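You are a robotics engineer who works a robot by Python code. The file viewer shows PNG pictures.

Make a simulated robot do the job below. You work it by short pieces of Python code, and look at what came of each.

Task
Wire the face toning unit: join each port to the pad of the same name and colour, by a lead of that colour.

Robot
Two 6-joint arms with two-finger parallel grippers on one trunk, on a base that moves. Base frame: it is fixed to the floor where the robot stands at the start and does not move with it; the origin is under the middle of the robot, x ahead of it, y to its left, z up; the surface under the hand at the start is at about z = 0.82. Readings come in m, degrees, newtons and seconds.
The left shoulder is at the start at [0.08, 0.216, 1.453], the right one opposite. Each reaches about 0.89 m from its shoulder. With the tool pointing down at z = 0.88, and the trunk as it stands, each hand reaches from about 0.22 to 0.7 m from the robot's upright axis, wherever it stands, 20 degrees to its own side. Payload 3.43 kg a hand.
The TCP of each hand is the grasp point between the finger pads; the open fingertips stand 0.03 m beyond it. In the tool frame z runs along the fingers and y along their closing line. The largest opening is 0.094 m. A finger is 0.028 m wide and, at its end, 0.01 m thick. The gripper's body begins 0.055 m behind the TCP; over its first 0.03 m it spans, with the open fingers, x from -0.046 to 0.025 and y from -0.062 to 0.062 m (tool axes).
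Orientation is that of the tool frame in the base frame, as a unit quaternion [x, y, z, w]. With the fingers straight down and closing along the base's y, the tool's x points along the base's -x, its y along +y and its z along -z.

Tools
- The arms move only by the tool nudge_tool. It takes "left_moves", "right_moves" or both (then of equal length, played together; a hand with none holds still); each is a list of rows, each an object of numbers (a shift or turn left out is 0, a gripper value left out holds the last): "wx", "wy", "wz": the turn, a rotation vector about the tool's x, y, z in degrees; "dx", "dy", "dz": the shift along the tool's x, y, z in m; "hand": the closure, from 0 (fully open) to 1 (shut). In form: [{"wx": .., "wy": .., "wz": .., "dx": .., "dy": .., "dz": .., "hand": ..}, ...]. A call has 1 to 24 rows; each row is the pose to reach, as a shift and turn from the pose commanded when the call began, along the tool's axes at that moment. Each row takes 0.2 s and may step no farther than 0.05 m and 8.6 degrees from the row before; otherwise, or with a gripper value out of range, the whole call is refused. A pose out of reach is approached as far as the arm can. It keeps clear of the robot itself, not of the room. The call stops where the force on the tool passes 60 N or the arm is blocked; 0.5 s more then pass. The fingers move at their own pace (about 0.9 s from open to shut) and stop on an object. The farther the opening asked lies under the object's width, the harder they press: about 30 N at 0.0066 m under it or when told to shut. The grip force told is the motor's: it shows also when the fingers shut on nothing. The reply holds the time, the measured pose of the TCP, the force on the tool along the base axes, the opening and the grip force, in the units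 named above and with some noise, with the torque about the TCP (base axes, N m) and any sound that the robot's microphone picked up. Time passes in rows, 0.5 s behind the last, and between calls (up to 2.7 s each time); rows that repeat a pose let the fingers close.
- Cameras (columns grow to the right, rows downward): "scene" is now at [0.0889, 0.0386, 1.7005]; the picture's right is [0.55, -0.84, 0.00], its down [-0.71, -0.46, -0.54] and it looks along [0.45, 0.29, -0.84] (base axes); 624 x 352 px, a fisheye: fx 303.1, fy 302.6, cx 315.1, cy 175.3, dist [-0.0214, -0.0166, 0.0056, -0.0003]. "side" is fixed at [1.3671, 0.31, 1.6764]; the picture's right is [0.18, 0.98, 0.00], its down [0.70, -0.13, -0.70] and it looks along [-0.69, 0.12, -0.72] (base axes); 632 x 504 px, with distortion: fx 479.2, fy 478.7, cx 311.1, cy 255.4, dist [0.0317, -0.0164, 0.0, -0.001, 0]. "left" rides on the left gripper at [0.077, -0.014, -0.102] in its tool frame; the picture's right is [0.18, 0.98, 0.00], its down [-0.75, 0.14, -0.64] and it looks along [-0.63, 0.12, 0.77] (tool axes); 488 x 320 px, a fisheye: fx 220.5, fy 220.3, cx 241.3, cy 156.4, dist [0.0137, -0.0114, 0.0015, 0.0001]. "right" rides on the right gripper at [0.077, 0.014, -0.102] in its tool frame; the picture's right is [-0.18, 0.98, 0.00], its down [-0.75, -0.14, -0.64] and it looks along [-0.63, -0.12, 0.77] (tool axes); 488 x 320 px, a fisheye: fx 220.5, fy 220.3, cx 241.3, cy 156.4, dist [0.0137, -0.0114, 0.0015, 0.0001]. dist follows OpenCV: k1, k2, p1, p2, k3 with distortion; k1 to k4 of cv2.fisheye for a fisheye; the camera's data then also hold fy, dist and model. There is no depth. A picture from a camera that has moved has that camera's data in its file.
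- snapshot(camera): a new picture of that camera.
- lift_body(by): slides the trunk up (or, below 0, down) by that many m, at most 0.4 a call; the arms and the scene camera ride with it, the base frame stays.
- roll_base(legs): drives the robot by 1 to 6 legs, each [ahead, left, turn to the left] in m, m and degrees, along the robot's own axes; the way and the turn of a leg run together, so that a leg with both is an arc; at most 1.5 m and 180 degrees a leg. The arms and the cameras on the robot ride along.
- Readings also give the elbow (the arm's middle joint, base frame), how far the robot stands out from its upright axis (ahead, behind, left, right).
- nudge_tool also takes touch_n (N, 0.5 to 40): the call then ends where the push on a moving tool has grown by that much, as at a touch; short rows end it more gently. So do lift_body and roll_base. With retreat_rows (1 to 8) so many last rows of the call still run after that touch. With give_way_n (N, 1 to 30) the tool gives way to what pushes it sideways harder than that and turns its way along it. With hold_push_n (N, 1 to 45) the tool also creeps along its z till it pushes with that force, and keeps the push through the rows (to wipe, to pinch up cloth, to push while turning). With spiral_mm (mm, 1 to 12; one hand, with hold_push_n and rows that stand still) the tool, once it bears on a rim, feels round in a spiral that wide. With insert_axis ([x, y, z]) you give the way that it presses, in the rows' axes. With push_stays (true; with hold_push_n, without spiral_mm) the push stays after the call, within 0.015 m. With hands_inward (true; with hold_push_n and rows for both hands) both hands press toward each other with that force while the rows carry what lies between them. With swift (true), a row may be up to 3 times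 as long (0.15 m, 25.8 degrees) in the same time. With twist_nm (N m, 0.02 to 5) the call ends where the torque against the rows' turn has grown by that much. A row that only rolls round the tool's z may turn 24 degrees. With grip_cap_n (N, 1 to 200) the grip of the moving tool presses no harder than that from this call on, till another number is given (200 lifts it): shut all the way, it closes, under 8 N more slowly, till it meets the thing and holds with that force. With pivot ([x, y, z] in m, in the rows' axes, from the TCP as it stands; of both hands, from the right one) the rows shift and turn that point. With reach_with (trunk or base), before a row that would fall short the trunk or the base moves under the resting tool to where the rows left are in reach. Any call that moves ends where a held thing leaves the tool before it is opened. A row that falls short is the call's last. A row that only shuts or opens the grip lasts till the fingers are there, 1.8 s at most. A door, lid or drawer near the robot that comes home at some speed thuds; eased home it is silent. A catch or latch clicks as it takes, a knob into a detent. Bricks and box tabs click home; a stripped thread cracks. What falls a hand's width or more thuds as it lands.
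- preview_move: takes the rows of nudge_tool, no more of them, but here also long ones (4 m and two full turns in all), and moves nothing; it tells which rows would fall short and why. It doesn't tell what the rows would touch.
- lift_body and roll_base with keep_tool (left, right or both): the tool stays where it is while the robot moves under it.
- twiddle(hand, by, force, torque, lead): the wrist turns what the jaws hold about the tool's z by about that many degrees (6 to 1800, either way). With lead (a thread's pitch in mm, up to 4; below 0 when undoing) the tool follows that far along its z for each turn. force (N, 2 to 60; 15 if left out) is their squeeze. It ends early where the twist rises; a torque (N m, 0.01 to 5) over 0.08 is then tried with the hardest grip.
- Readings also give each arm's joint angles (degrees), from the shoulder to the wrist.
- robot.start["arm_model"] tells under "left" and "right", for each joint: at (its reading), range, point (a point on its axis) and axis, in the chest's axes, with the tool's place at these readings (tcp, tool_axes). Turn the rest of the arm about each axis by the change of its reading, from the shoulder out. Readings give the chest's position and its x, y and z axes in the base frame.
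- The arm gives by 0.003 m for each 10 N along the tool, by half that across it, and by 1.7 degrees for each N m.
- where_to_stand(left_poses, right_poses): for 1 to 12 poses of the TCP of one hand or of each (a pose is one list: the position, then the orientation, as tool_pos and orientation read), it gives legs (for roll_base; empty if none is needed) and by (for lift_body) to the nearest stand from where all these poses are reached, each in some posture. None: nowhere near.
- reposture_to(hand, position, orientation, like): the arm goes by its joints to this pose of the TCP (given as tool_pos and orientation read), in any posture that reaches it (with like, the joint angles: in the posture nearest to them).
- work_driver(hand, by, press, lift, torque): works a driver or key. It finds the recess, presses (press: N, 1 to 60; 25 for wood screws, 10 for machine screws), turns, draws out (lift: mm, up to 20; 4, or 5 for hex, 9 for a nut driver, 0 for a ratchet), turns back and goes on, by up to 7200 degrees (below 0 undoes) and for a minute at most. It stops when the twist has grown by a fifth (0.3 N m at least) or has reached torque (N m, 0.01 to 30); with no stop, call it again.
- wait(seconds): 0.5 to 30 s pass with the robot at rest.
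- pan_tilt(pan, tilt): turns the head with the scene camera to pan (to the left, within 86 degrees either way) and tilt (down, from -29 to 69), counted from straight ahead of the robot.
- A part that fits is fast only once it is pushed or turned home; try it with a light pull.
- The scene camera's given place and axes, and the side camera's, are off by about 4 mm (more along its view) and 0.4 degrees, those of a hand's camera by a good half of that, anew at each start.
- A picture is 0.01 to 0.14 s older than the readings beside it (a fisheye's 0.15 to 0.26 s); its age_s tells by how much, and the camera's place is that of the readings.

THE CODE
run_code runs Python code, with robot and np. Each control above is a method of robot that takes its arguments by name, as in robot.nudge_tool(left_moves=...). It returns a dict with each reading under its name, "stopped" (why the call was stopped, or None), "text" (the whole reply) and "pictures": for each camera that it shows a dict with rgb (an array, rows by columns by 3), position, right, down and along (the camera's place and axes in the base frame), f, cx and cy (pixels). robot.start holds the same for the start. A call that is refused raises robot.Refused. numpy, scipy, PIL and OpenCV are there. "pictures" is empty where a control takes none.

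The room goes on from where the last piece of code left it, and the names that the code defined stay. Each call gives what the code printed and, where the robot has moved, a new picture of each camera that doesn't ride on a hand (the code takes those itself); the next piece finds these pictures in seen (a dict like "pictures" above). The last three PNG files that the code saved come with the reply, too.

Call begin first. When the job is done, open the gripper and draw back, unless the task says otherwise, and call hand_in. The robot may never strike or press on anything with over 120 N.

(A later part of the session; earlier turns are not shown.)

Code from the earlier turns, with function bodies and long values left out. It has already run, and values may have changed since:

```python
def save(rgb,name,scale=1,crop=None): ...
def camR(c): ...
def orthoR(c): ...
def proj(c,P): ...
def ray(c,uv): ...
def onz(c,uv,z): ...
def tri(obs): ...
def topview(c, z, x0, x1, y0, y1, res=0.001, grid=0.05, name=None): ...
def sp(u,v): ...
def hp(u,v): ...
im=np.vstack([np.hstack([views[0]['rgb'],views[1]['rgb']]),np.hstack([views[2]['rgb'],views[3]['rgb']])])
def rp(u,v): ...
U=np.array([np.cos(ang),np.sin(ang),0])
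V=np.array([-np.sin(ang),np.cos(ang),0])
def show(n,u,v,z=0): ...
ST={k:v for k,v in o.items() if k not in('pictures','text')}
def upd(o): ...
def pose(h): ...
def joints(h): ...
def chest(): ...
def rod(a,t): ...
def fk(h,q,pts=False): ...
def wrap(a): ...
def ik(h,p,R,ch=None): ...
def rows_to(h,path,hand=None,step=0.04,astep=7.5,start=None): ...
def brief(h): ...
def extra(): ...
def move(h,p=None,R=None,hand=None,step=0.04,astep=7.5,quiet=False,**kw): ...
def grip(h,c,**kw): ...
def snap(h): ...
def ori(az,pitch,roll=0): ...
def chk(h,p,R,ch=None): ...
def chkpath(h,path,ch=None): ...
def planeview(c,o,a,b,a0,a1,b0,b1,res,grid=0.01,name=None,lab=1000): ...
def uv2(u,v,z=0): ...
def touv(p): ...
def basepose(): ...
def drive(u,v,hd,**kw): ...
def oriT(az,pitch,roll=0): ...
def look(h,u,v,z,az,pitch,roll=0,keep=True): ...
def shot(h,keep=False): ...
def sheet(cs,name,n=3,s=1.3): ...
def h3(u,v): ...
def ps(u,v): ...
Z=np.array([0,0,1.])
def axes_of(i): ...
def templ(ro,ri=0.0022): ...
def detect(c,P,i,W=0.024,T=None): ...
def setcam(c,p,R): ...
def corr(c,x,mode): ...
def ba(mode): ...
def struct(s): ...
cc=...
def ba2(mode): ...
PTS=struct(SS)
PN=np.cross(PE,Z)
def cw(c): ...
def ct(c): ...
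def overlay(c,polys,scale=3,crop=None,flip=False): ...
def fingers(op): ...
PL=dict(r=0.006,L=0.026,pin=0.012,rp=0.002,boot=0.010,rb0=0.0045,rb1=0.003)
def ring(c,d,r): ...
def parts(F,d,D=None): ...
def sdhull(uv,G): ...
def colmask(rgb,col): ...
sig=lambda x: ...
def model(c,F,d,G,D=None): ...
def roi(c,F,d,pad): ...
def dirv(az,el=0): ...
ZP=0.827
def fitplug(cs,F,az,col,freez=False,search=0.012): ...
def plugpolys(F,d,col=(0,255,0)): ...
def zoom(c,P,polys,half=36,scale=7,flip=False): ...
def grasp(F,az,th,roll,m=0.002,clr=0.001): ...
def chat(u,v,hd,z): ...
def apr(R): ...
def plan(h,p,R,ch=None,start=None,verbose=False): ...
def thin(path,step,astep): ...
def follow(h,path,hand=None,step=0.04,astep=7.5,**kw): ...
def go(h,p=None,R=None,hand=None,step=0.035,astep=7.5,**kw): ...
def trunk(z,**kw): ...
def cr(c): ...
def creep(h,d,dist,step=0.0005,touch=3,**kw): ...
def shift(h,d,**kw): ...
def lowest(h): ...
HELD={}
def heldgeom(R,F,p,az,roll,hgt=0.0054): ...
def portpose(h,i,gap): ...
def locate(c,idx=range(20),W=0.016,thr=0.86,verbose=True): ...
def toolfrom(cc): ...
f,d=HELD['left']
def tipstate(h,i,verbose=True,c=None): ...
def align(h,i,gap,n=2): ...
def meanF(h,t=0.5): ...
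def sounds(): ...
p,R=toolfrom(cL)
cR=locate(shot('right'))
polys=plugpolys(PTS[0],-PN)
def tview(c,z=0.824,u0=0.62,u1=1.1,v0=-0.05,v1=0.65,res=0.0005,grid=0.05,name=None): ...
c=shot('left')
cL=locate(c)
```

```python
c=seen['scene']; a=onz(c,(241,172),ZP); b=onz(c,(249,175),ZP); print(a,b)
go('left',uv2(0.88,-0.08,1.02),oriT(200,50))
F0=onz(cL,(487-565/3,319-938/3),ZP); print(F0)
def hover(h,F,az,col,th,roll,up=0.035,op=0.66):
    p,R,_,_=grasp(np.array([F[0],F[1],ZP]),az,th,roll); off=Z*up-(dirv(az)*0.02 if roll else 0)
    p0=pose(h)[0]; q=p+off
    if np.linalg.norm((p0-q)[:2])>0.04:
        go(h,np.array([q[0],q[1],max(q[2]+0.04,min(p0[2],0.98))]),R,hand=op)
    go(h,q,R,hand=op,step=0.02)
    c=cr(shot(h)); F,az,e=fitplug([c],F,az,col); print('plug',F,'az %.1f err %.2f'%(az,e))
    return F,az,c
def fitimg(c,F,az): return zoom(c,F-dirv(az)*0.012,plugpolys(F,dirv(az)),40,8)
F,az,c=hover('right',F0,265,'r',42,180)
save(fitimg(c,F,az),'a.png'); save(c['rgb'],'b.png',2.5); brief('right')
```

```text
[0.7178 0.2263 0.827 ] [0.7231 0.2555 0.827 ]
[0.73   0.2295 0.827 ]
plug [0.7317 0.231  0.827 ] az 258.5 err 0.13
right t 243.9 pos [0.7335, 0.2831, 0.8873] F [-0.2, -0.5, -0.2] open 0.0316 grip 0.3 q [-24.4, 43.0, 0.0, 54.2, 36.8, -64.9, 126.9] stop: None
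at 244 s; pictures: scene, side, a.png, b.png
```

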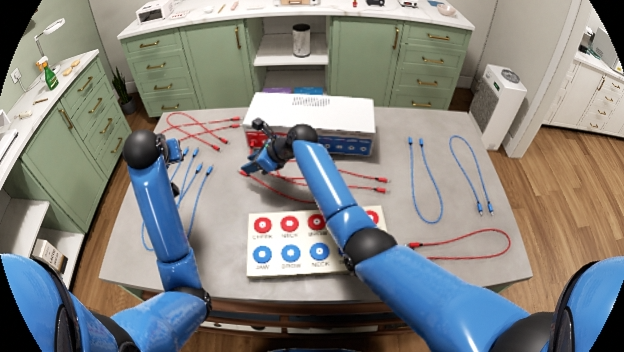

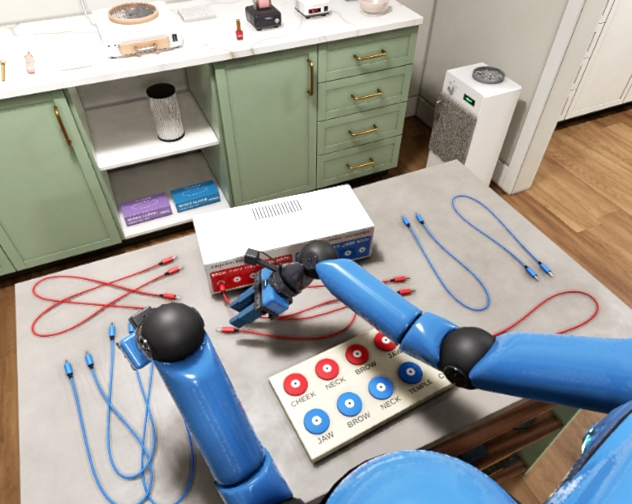

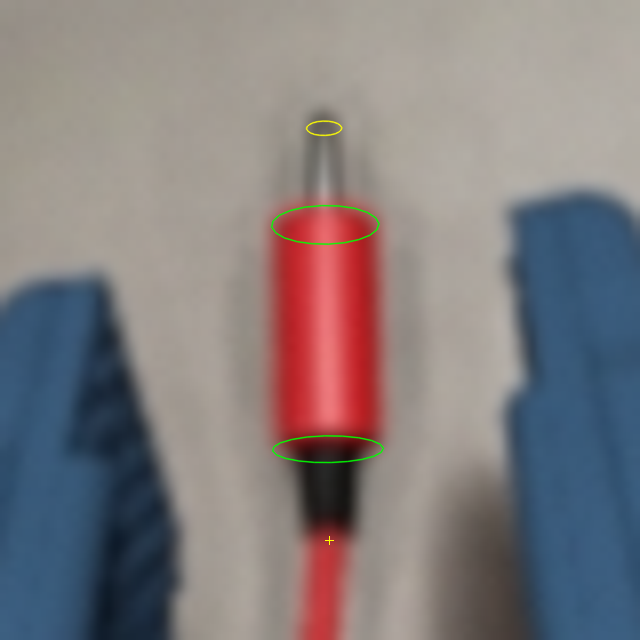

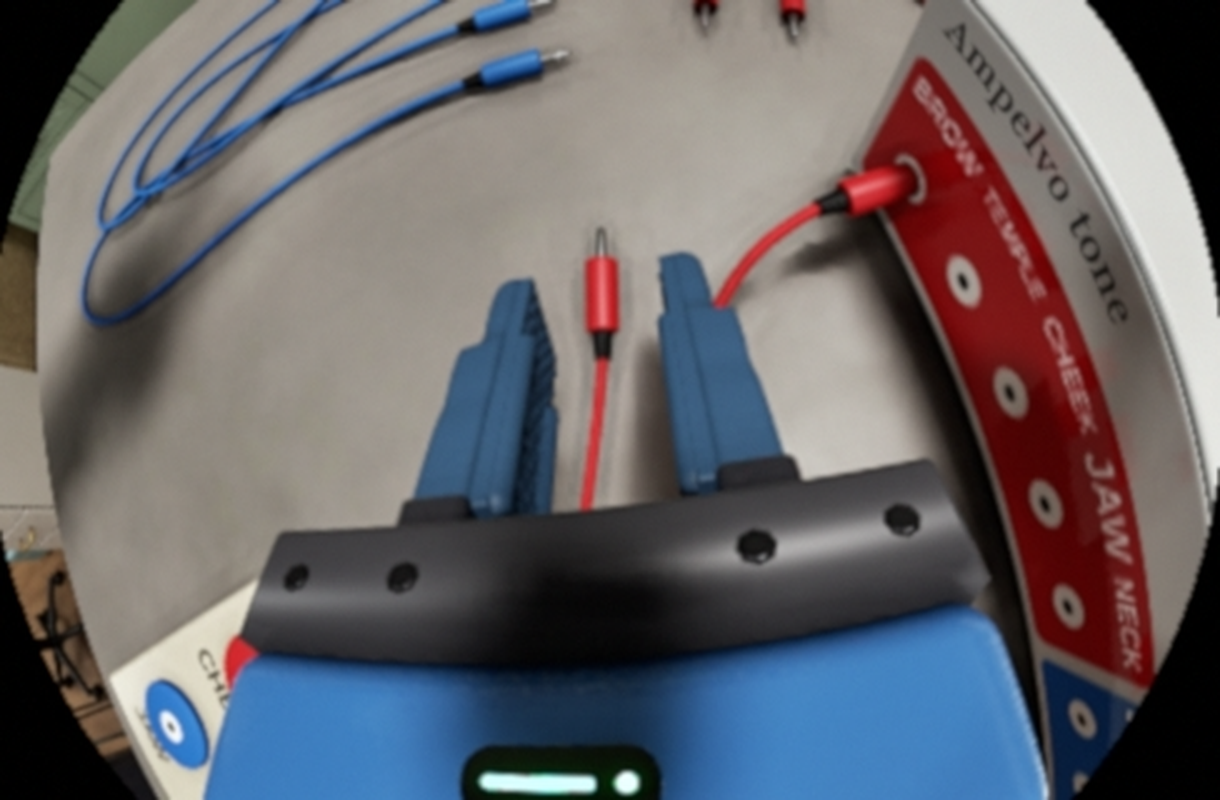

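```python
PL['pin']=0.0125
def take(h,F,az,col,th,roll,op=0.72,m=0.002,lift=0.03):
    p,R,_,_=grasp(F+dirv(az)*0.0008,az,th,roll,m)
    go(h,p+Z*0.018,R,hand=op,step=0.015)
    go(h,p+Z*0.004,R,step=0.007)
    creep(h,-Z,0.010,0.0005,3); lo=lowest(h); print('touch at %.4f'%lo,'stopped' if ST['stopped'] else 'NO TOUCH',ST[h+'_wrist_force'])
    if abs(lo-0.8207)>0.0025: raise RuntimeError('touch height off')
    shift(h,Z*0.0008)
    c0=shot(h); c=cr(c0); zt=lowest(h)-0.0004
    F2,az2,e=fitplug([c],np.array([F[0],F[1],zt+0.006]),az,col,search=0)
    grip(h,1.0)
    if not 0.0095<ST[h+'_opening']<0.0125: print('BAD GRIP')
    a=apr(c0['tR'])[0]
    HELD[h]=heldgeom(c0['tR'],F2+dirv(az2)*0.0008,c0['tp'],a,roll); print('held',HELD[h],'daz %.1f err %.2f'%(wrap(az2-a),e),'moved',np.round((F2-F)*1000,1))
    c1=shot(h)
    if lift: shift(h,Z*lift,step=0.01)
    c2=shot(h); f,d=HELD[h]
    return np.hstack([fitimg(c,F2,az2)]+[zoom(ct(x),f-d*0.012,plugpolys(f,d),40,8) for x in(c1,c2)])
save(take('right',F,az,'r',42,180),'a.png'); brief('right')
```

```text
touch at 0.8201 stopped [0.6, -0.6, 1.2]
  >> left_mean force: [0.23, 0.27, -0.13] | right_mean force: [0.02, 0.19, 0.01] | right joints allow a turn about the tool's z of: [40.0, -300.0] | stops so far: 1
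right t 251.8 pos [0.7376, 0.2634, 0.852] F [0.0, 0.1, -0.3] open 0.0106 grip 29.8 q [-27.5, 43.4, 0.0, 47.3, 33.6, -54.5, 132.0] stop: None
held (array([0.0032, 0.    , 0.041 ]), array([0.6708, 0.    , 0.7416])) daz 0.4 err 0.13 moved [0.3 1.3 0.5]
right t 253.8 pos [0.7394, 0.2627, 0.8814] F [0.2, -0.6, 0.8] open 0.0106 grip 29.8 q [-27.5, 42.8, 0.0, 53.8, 31.5, -59.4, 135.8] stop: None
at 254 s; pictures: scene, side, a.png
```

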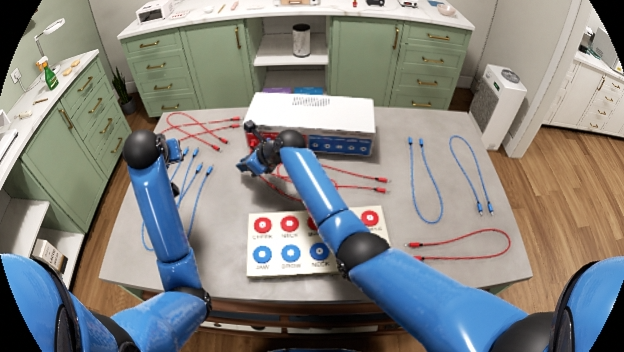

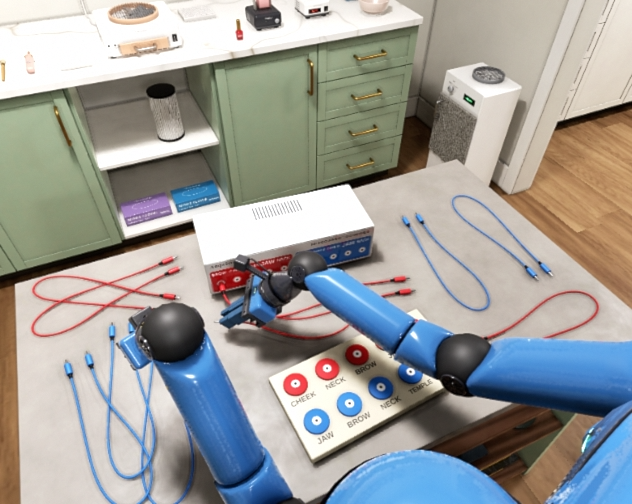

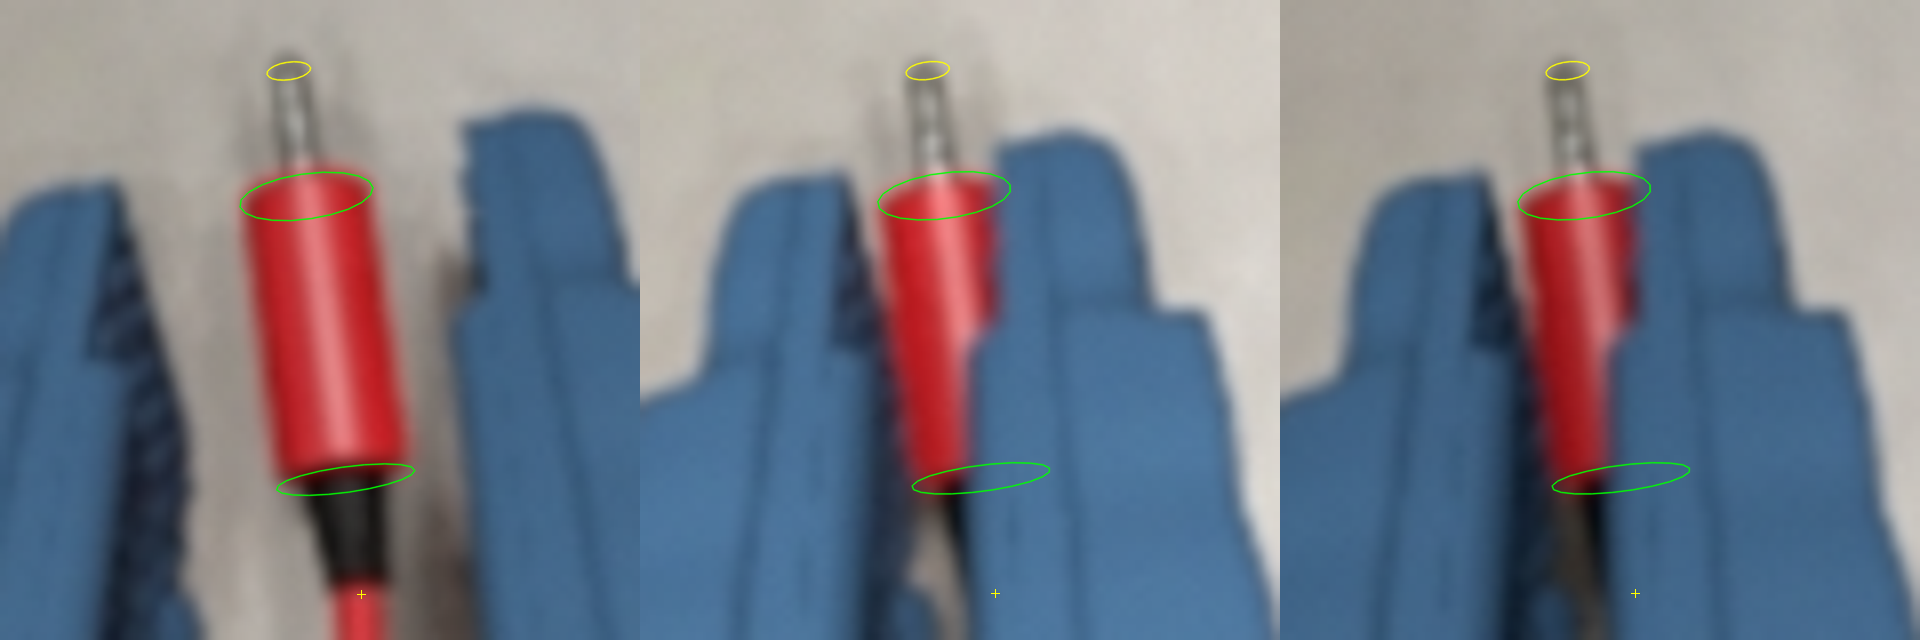

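```python
def padpose(h,i,gap,azT=180):
    f,d=HELD[h]; th=90-np.degrees(np.arctan2(abs(d[0]),d[2])); R=oriT(azT,th,0 if d[0]>0 else 180)
    return PTS[i]+Z*(gap+PL['pin'])-R@f,R
p0,R0_=pose('right')
go('right',uv2(0.82,0.15,0.99),R0_)
p,R=padpose('right',12,0.12,190); print(R@HELD['right'][1])
b=plan('right',p,R); print(b[:3])
go('right',p,R,astep=5,step=0.015)
save(shot('right')['rgb'],'a.png',2.5); brief('right')
```

```text
[ 0.  0. -1.]
(np.float64(720.4694970911793), np.float64(7.488725027349446), array([ -34.5755,   13.1834,    0.    ,  134.4842,  -17.0402, -107.5113,   13.4977]))
right t 264.5 pos [0.877, 0.5073, 1.0132] F [-0.5, 0.1, 0.0] open 0.0106 grip 29.8 q [-34.9, 13.2, 0.0, 134.4, -17.4, -107.4, 13.7] stop: None
at 264 s; pictures: scene, side, a.png
```

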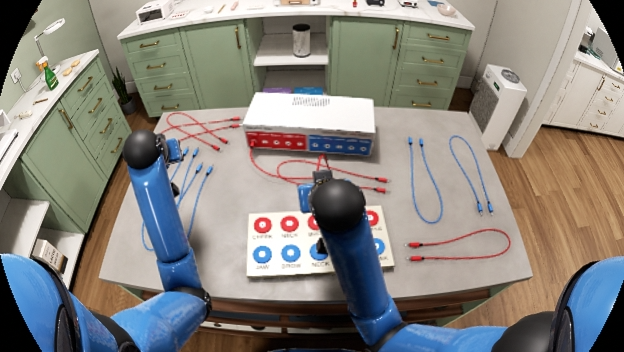

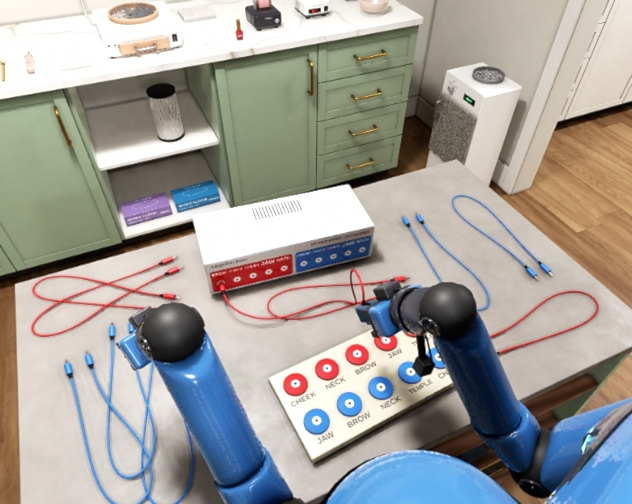

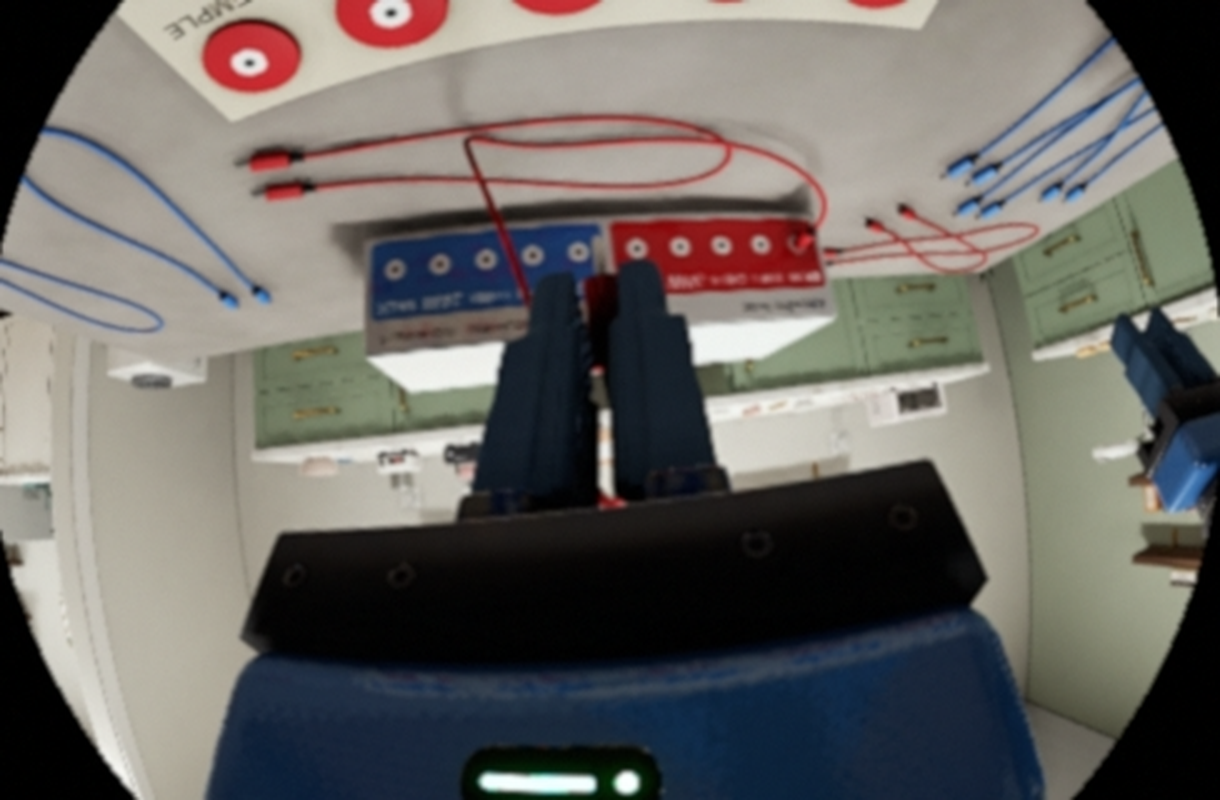

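```python
p,R=padpose('right',12,0.02,190); go('right',p,R,step=0.02)
t=touv(PTS[12]); print(chk('left',uv2(t[0],t[1]-0.10,0.92),oriT(100,55)))
go('left',uv2(t[0]-0.01,t[1]-0.13,0.97),oriT(110,52)); go('left',uv2(t[0],t[1]-0.10,0.92),oriT(100,55),hand=0.2)
def sideview(h,i,other):
    e,cc=tipstate(h,i); p,R=toolfrom(cc); f,d=HELD[h]; n=PN if i<10 else Z
    polys=plugpolys(p+R@f,R@d)+[([PTS[i],PTS[i]+n*0.03],(0,255,255))]; ims=[zoom(cc,p+R@f,polys,45,9,True)]; co=None
    if other: co=locate(shot(other)); ims.append(zoom(co,p+R@f,polys,45,9,True))
    return np.hstack(ims),cc,co
im,cc,co=sideview('right',12,'left'); save(im,'a.png'); save(np.hstack([cc['rgb'][::-1,::-1],co['rgb'][::-1,::-1]]),'b.png',1.8)
```

```text
(np.float64(0.0), array([  -1.,   15.,    0.,  113.,   38., -115.,  -58.]))
Traceback (most recent call last):
  File "code41", line 4, in <module>
    go('left',uv2(t[0]-0.01,t[1]-0.13,0.97),oriT(110,52)); go('left',uv2(t[0],t[1]-0.10,0.92),oriT(100,55),hand=0.2)
    ~~^^^^^^^^^^^^^^^^^^^^^^^^^^^^^^^^^^^^^^^^^^^^^^^^^^^
  File "code27", line 52, in go
    if b is None or b[1]<0.5: raise RuntimeError('no path %s'%(None if b is None else (b[1],b[2]),))
                              ^^^^^^^^^^^^^^^^^^^^^^^^^^^^^^^^^^^^^^^^^^^^^^^^^^^^^^^^^^^^^^^^^^^^^^
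RuntimeError: no path (np.float64(-2.0365626059978723), array([   3.9348,   17.7615,    0.    ,  118.7303,   41.6331, -117.0366,  -47.9708]))
at 266 s; pictures: scene, side
```

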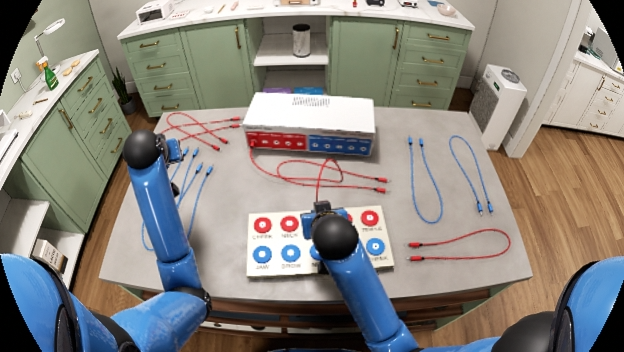

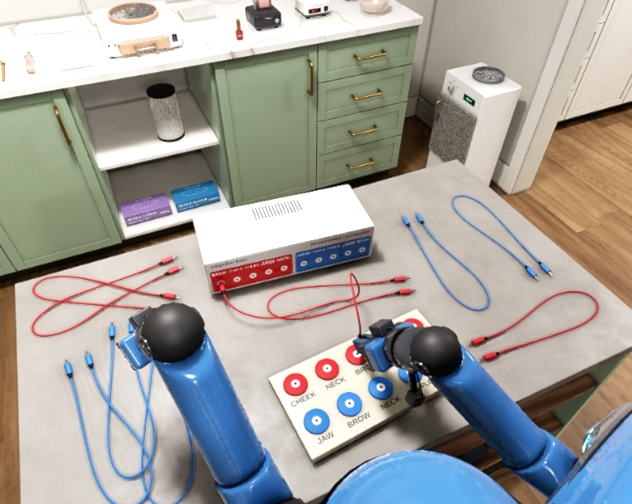

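```python
print(chk('left',uv2(0.885,0.19,0.925),oriT(128,52)))
go('left',uv2(0.87,0.15,0.97),oriT(135,48)); go('left',uv2(0.885,0.19,0.925),oriT(128,52),hand=0.9)
def sideview(h,i,other):
    e,cc=tipstate(h,i); p,R=toolfrom(cc); f,d=HELD[h]; n=PN if i<10 else Z
    polys=plugpolys(p+R@f,R@d)+[([PTS[i],PTS[i]+n*0.03],(0,255,255))]; ims=[zoom(cc,p+R@f,polys,45,9,True)]; co=None
    if other: co=locate(shot(other)); ims.append(zoom(co,p+R@f,polys,45,9,True))
    return np.hstack(ims),cc,co
im,cc,co=sideview('right',12,'left'); save(im,'a.png'); save(np.hstack([cc['rgb'][::-1,::-1],co['rgb'][::-1,::-1]]),'b.png',1.8)
```

```text
(np.float64(16.1), array([ -4.,  16.,   0., 112.,  28., -99., -37.]))
sockets [10, 11, 12, 13, 14, 18] shift mm [-0.7 -0.   0.4] rms px 0.19
gap 18.8 lateral [-0.2  1.2  0. ] tilt 0.1
sockets [0, 1, 2, 3, 4, 5, 11, 12, 17, 18, 19] shift mm [ 1.7 -0.1  0.3] rms px 0.26
at 271 s; pictures: scene, side, a.png, b.png
```

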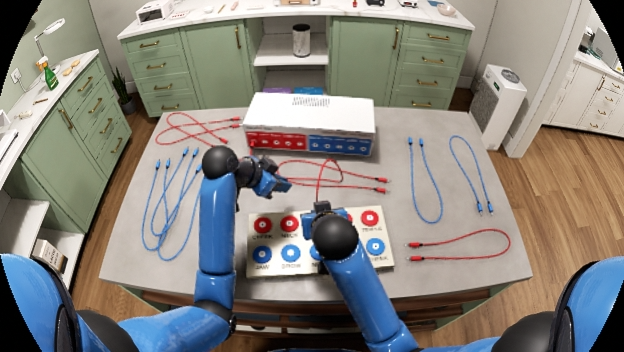

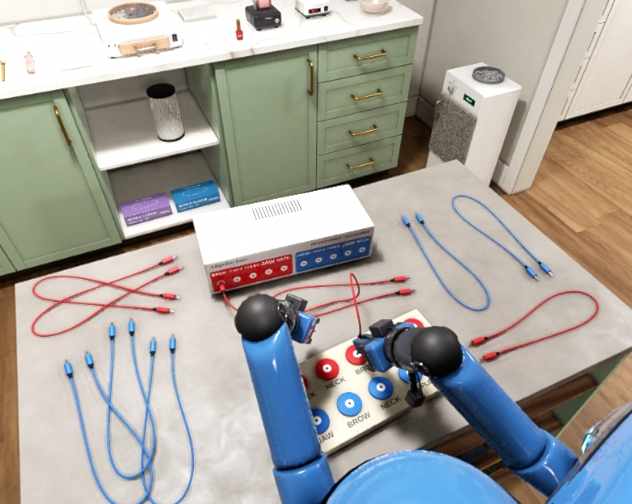

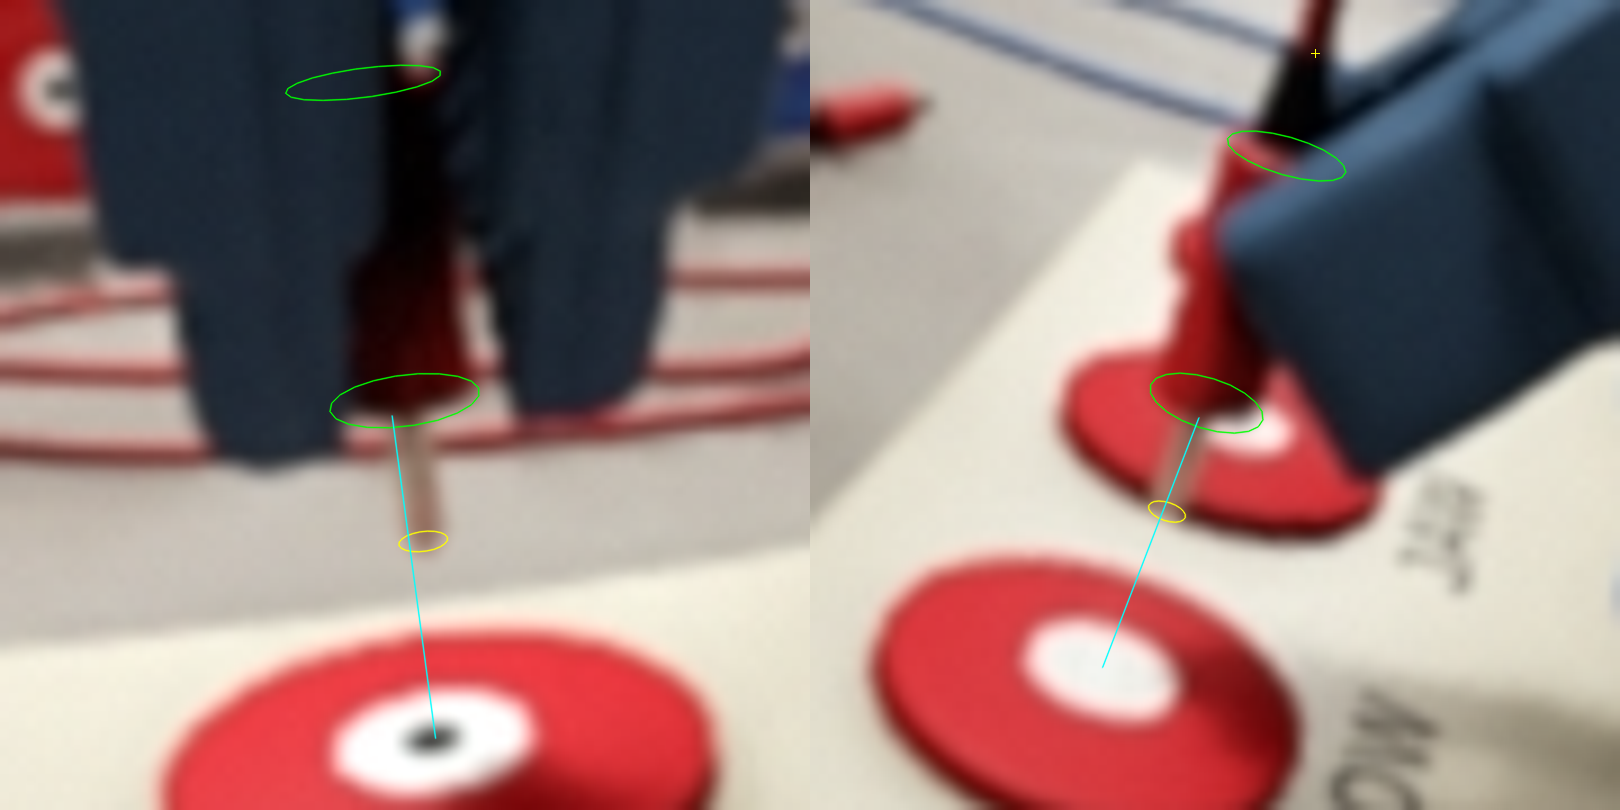

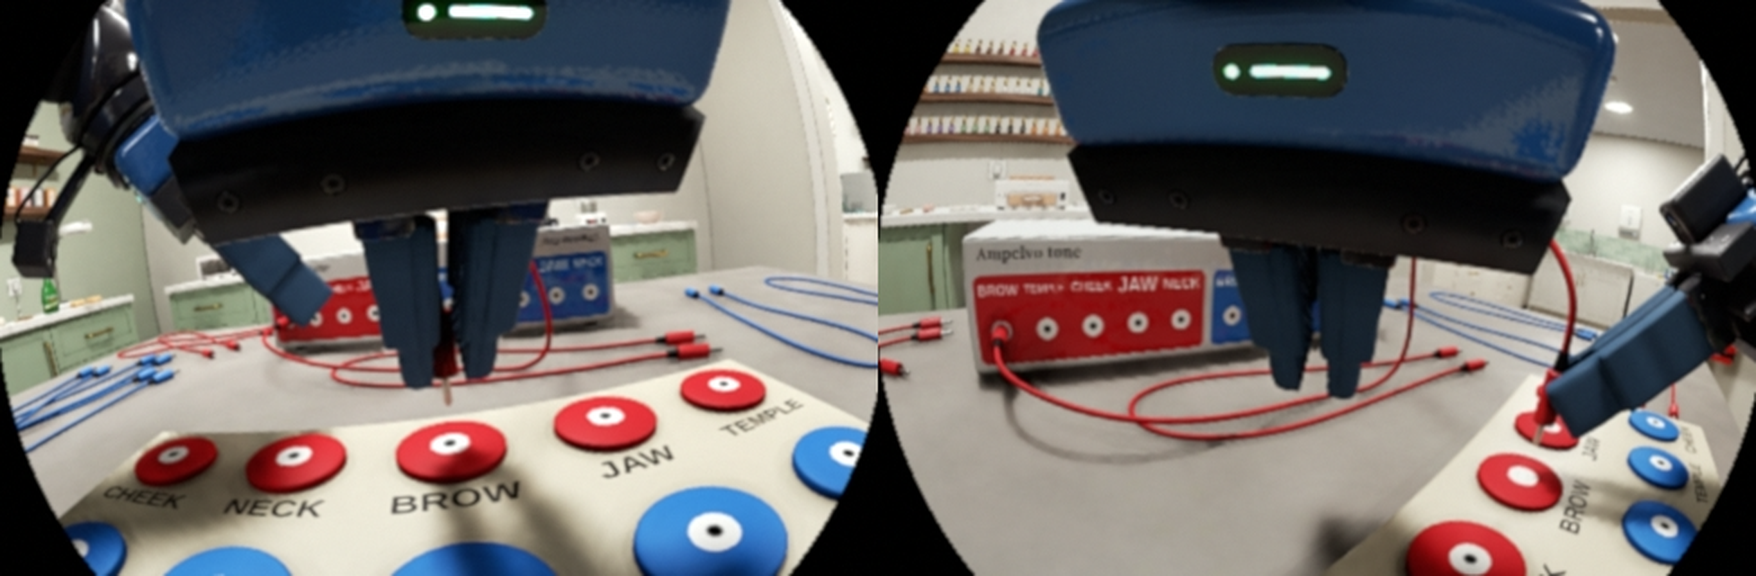

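```python
FILLED={0}
def tipstate(h,i,verbose=True,c=None,skip=False):
    c=c or shot(h); cc=locate(c,[k for k in range(20) if k not in FILLED and not(skip and k==i)],verbose=verbose); p,R=toolfrom(cc); f,d=HELD[h]
    tip=p+R@(f+d*PL['pin']); n=PN if i<10 else Z; e=tip-PTS[i]; gap=e@n
    if verbose: print('gap %.1f lateral'%(gap*1000),np.round((e-n*gap)*1000,1),'tilt %.1f'%np.degrees(np.arccos(np.clip(-(R@d)@n,-1,1))))
    return e,cc
def press(h,i,d0=0.006,fmax=15):
    n=PN if i<10 else Z; heard=[]
    def st(tag):
        s=[x for x in sounds() if 'heard' in x]; Fm=meanF(h); s+=[x for x in sounds() if 'heard' in x]; heard.extend(s)
        e,_=tipstate(h,i,False,skip=True); print(' ',tag,'gap %.1f Fn %.1f side'%(e@n*1000,Fm@n),np.round(Fm-n*(Fm@n),1),s); return e@n,Fm@n
    creep(h,-n,d0+0.004,0.0005,5); g,Fn=st('enter')
    if g>-0.0015 and Fn>2.5: print('ON THE RIM'); return False
    for k in range(6):
        creep(h,-n,0.006,0.0005,max(2,fmax-Fn)); g,Fn=st('push')
        if Fn>fmax-3: break
    if not any('snap' in x for x in heard): print('NO SNAP'); return False
    g0=g
    for k in range(6):
        creep(h,n,min(0.006,max(0.001,round((Fn+2.5)*0.00028/0.0005)*0.0005)),0.0005,30); g,Fn=st('ease')
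        if Fn<-1.5 or g>g0+0.002: break
    ok=Fn<-1.5 and g<g0+0.0015
    creep(h,-n,0.001,0.0005,20); print('HOLDS' if ok else 'DOES NOT HOLD'); return ok
align('right',12,0.006,3)
ok=press('right',12)
im,cc,co=sideview('right',12,'left'); save(im,'a.png')
```

```text
sockets [10, 11, 12, 13, 14, 18] shift mm [-0.7 -0.   0.3] rms px 0.19
gap 18.8 lateral [-0.2  1.1  0. ] tilt 0.1
sockets [10, 11, 12, 13, 14, 18] shift mm [-0.5  0.6 -0.8] rms px 0.18
gap 5.2 lateral [ 0.2 -0.1  0. ] tilt 0.1
sockets [10, 11, 12, 13, 14, 18] shift mm [-0.7  0.5  0.1] rms px 0.20
gap 5.9 lateral [ 0.  -0.2  0. ] tilt 0.1
  enter gap -2.8 Fn 1.5 side [-0.3  0.   0. ] []
  push gap -7.6 Fn 4.8 side [-0.6 -0.3  0. ] []
  push gap -12.2 Fn 8.1 side [-1.1  0.2  0. ] ['heard: snap']
  push gap -13.5 Fn 2.1 side [1.1 0.4 0. ] []
  push gap -13.8 Fn 13.3 side [0.5 1.5 0. ] []
  ease gap -13.9 Fn 4.5 side [0.3 0.6 0. ] []
  ease gap -13.7 Fn 3.0 side [ 0. -0.  0.] []
  ease gap -13.7 Fn 0.7 side [ 0.1 -2.4  0. ] []
  ease gap -13.6 Fn -1.1 side [ 2.3 -0.5  0. ] []
  ease gap -13.5 Fn -3.7 side [ 1.2 -2.2  0. ] []
HOLDS
sockets [11, 13, 16, 17, 18] shift mm [-0.6  0.5 -0.7] rms px 0.31
gap -13.6 lateral [-0.4 -0.4  0. ] tilt 0.2
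sockets [1, 2, 3, 4, 5, 11, 17, 18] shift mm [ 1.7 -0.4  0.1] rms px 0.22
at 307 s; pictures: scene, side, a.png
```

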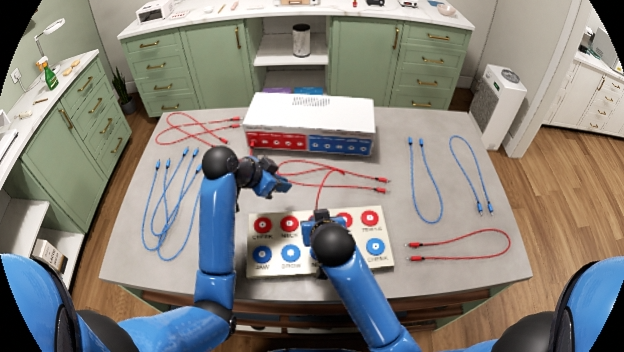

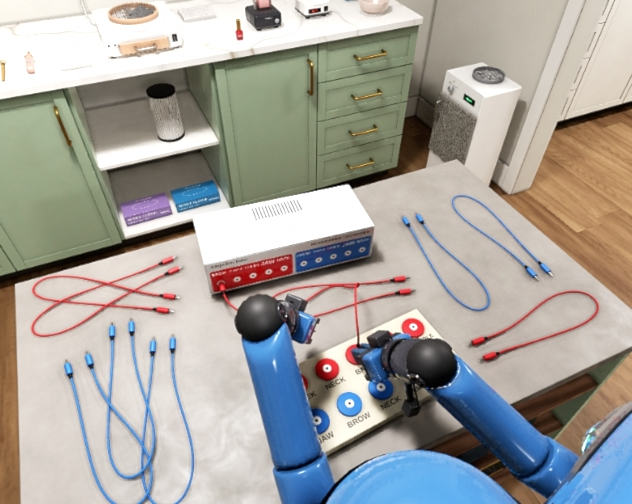

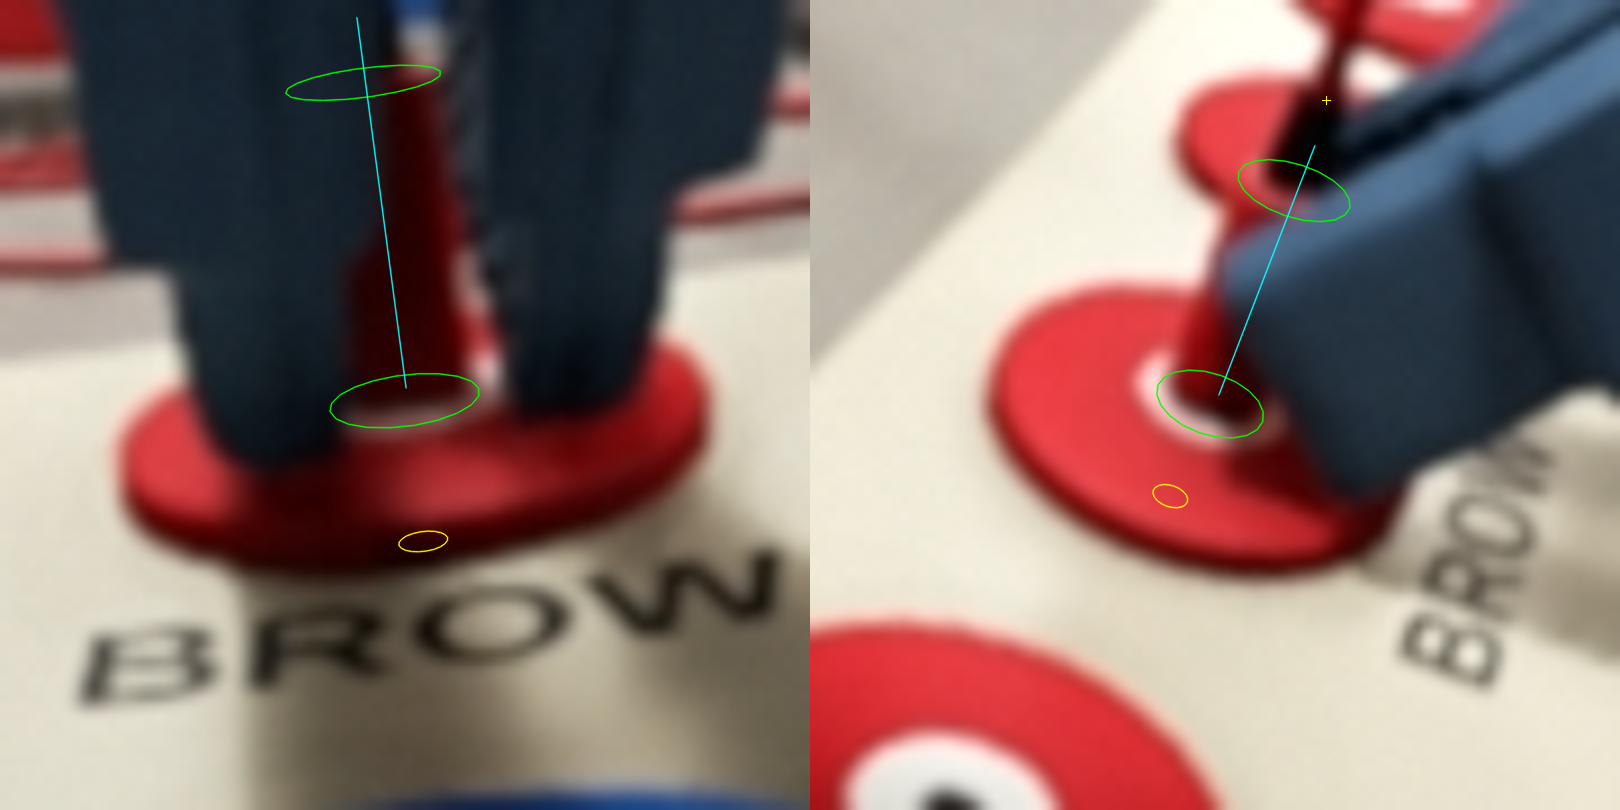

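```python
def release(h,i,op=0.72):
    upd(robot.nudge_tool(**{h+'_moves':[{'hand':op},{'hand':op}]})); s=sounds()
    FILLED.add(i); p,R=pose(h)
    if i<10: shift(h,Z*0.045+PN*0.012,step=0.012)
    else: shift(h,-R[:,2]*0.045+Z*0.005,step=0.012)
    s+=sounds(); print('released',i,s)
    c=locate(shot(h),[k for k in range(20) if k not in FILLED],verbose=False); n=PN if i<10 else Z
    return zoom(c,PTS[i]+n*0.012,plugpolys(PTS[i],-n),45,8,True)
im=release('right',12)
co=locate(shot('left'),[k for k in range(20) if k not in FILLED]); save(np.hstack([im,zoom(co,PTS[12]+Z*0.012,plugpolys(PTS[12],-Z),45,8,True)]),'a.png')
go('left',uv2(0.88,0.0,1.02),oriT(170,45))
go('right',uv2(1.02,0.33,0.99),oriT(190,42)); go('right',uv2(0.95,0.62,1.02),oriT(180,42))
def scene(name='s.png',crop=(90,80,540,310),s=4):
    c=robot.snapshot(camera='scene')['pictures']['scene']; save(c['rgb'],name,s,crop); return c
def side(name='d.png',crop=(0,170,632,504),s=3):
    c=robot.snapshot(camera='side')['pictures']['side']; save(c['rgb'],name,s,crop); return c
c=scene()
```

```text
released 12 []
sockets [1, 2, 3, 4, 5, 11, 17, 18] shift mm [ 1.6 -0.6  0. ] rms px 0.25
Traceback (most recent call last):
  File "code44", line 13, in <module>
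    go('right',uv2(1.02,0.33,0.99),oriT(190,42)); go('right',uv2(0.95,0.62,1.02),oriT(180,42))
                                                  ~~^^^^^^^^^^^^^^^^^^^^^^^^^^^^^^^^^^^^^^^^^^
  File "code27", line 52, in go
    if b is None or b[1]<0.5: raise RuntimeError('no path %s'%(None if b is None else (b[1],b[2]),))
                              ^^^^^^^^^^^^^^^^^^^^^^^^^^^^^^^^^^^^^^^^^^^^^^^^^^^^^^^^^^^^^^^^^^^^^^
RuntimeError: no path (np.float64(-1.688551911878477), array([  25.1635,    9.0891,    0.    ,  138.5148,   18.8106, -101.8031,  -13.4257]))
at 313 s; pictures: scene, side, a.png
```

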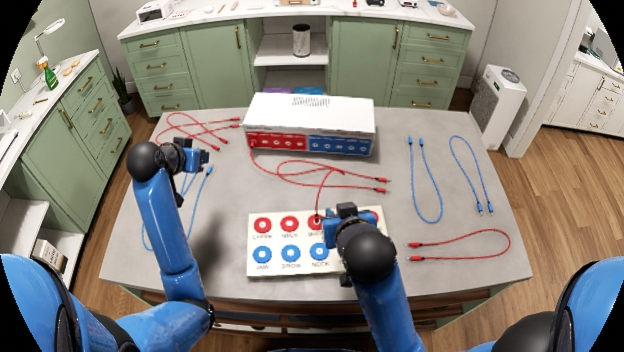

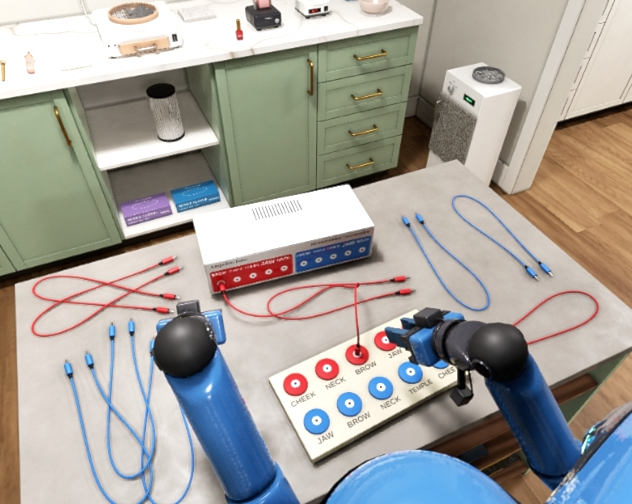

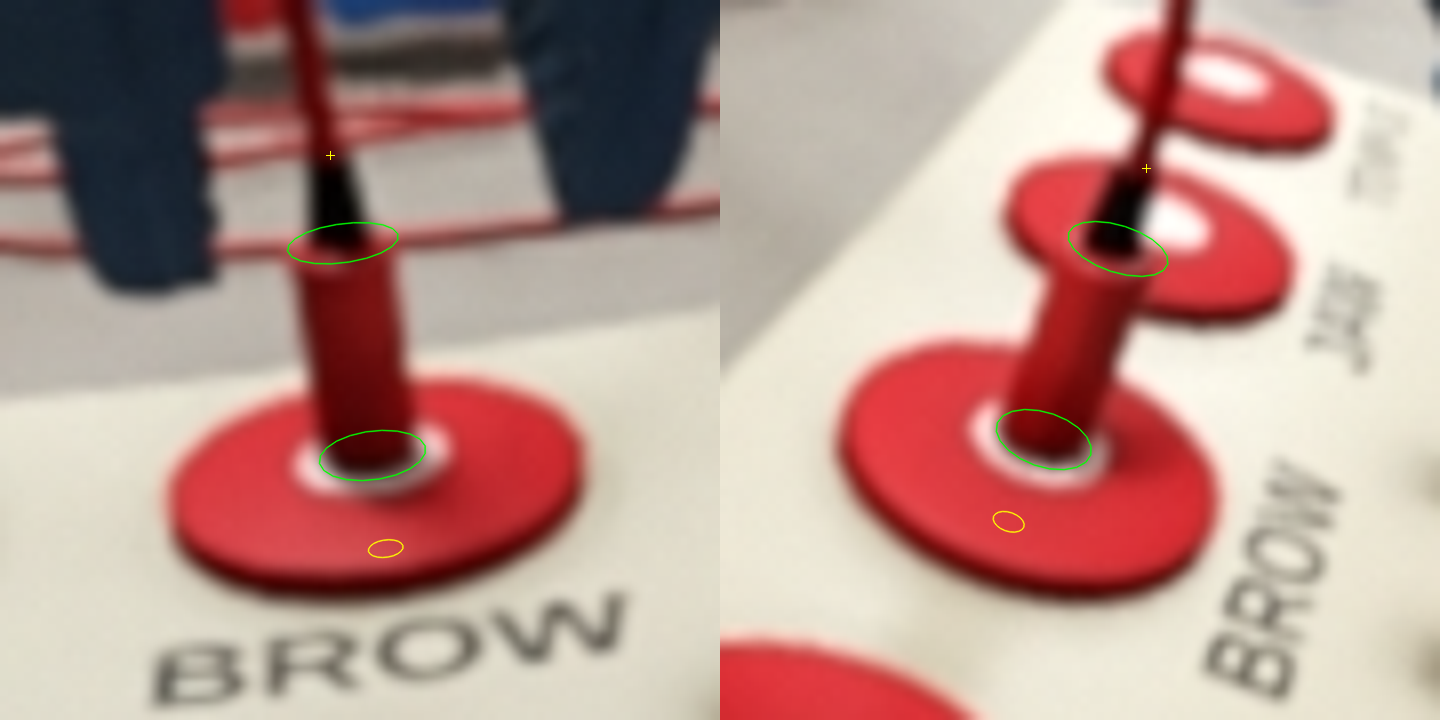

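```python
go('right',uv2(0.90,0.50,1.02),oriT(200,45))
go('right',uv2(0.84,0.50,0.97),oriT(245,52),hand=0.0)
c=locate(shot('right'),[k for k in range(20) if k not in FILLED]); save(c['rgb'][::-1,::-1],'a.png',3); cA=c
def scene(name='s.png',crop=(90,80,540,310),s=4):
    c=robot.snapshot(camera='scene')['pictures']['scene']; save(c['rgb'],name,s,crop); return c
def side(name='d.png',crop=(0,170,632,504),s=3):
    c=robot.snapshot(camera='side')['pictures']['side']; save(c['rgb'],name,s,crop); return c
cS=scene()
```

```text
sockets [7, 8, 9, 13, 14, 18] shift mm [-0.4  0.2  0.5] rms px 0.14
at 318 s; pictures: scene, side, a.png, s.png
```

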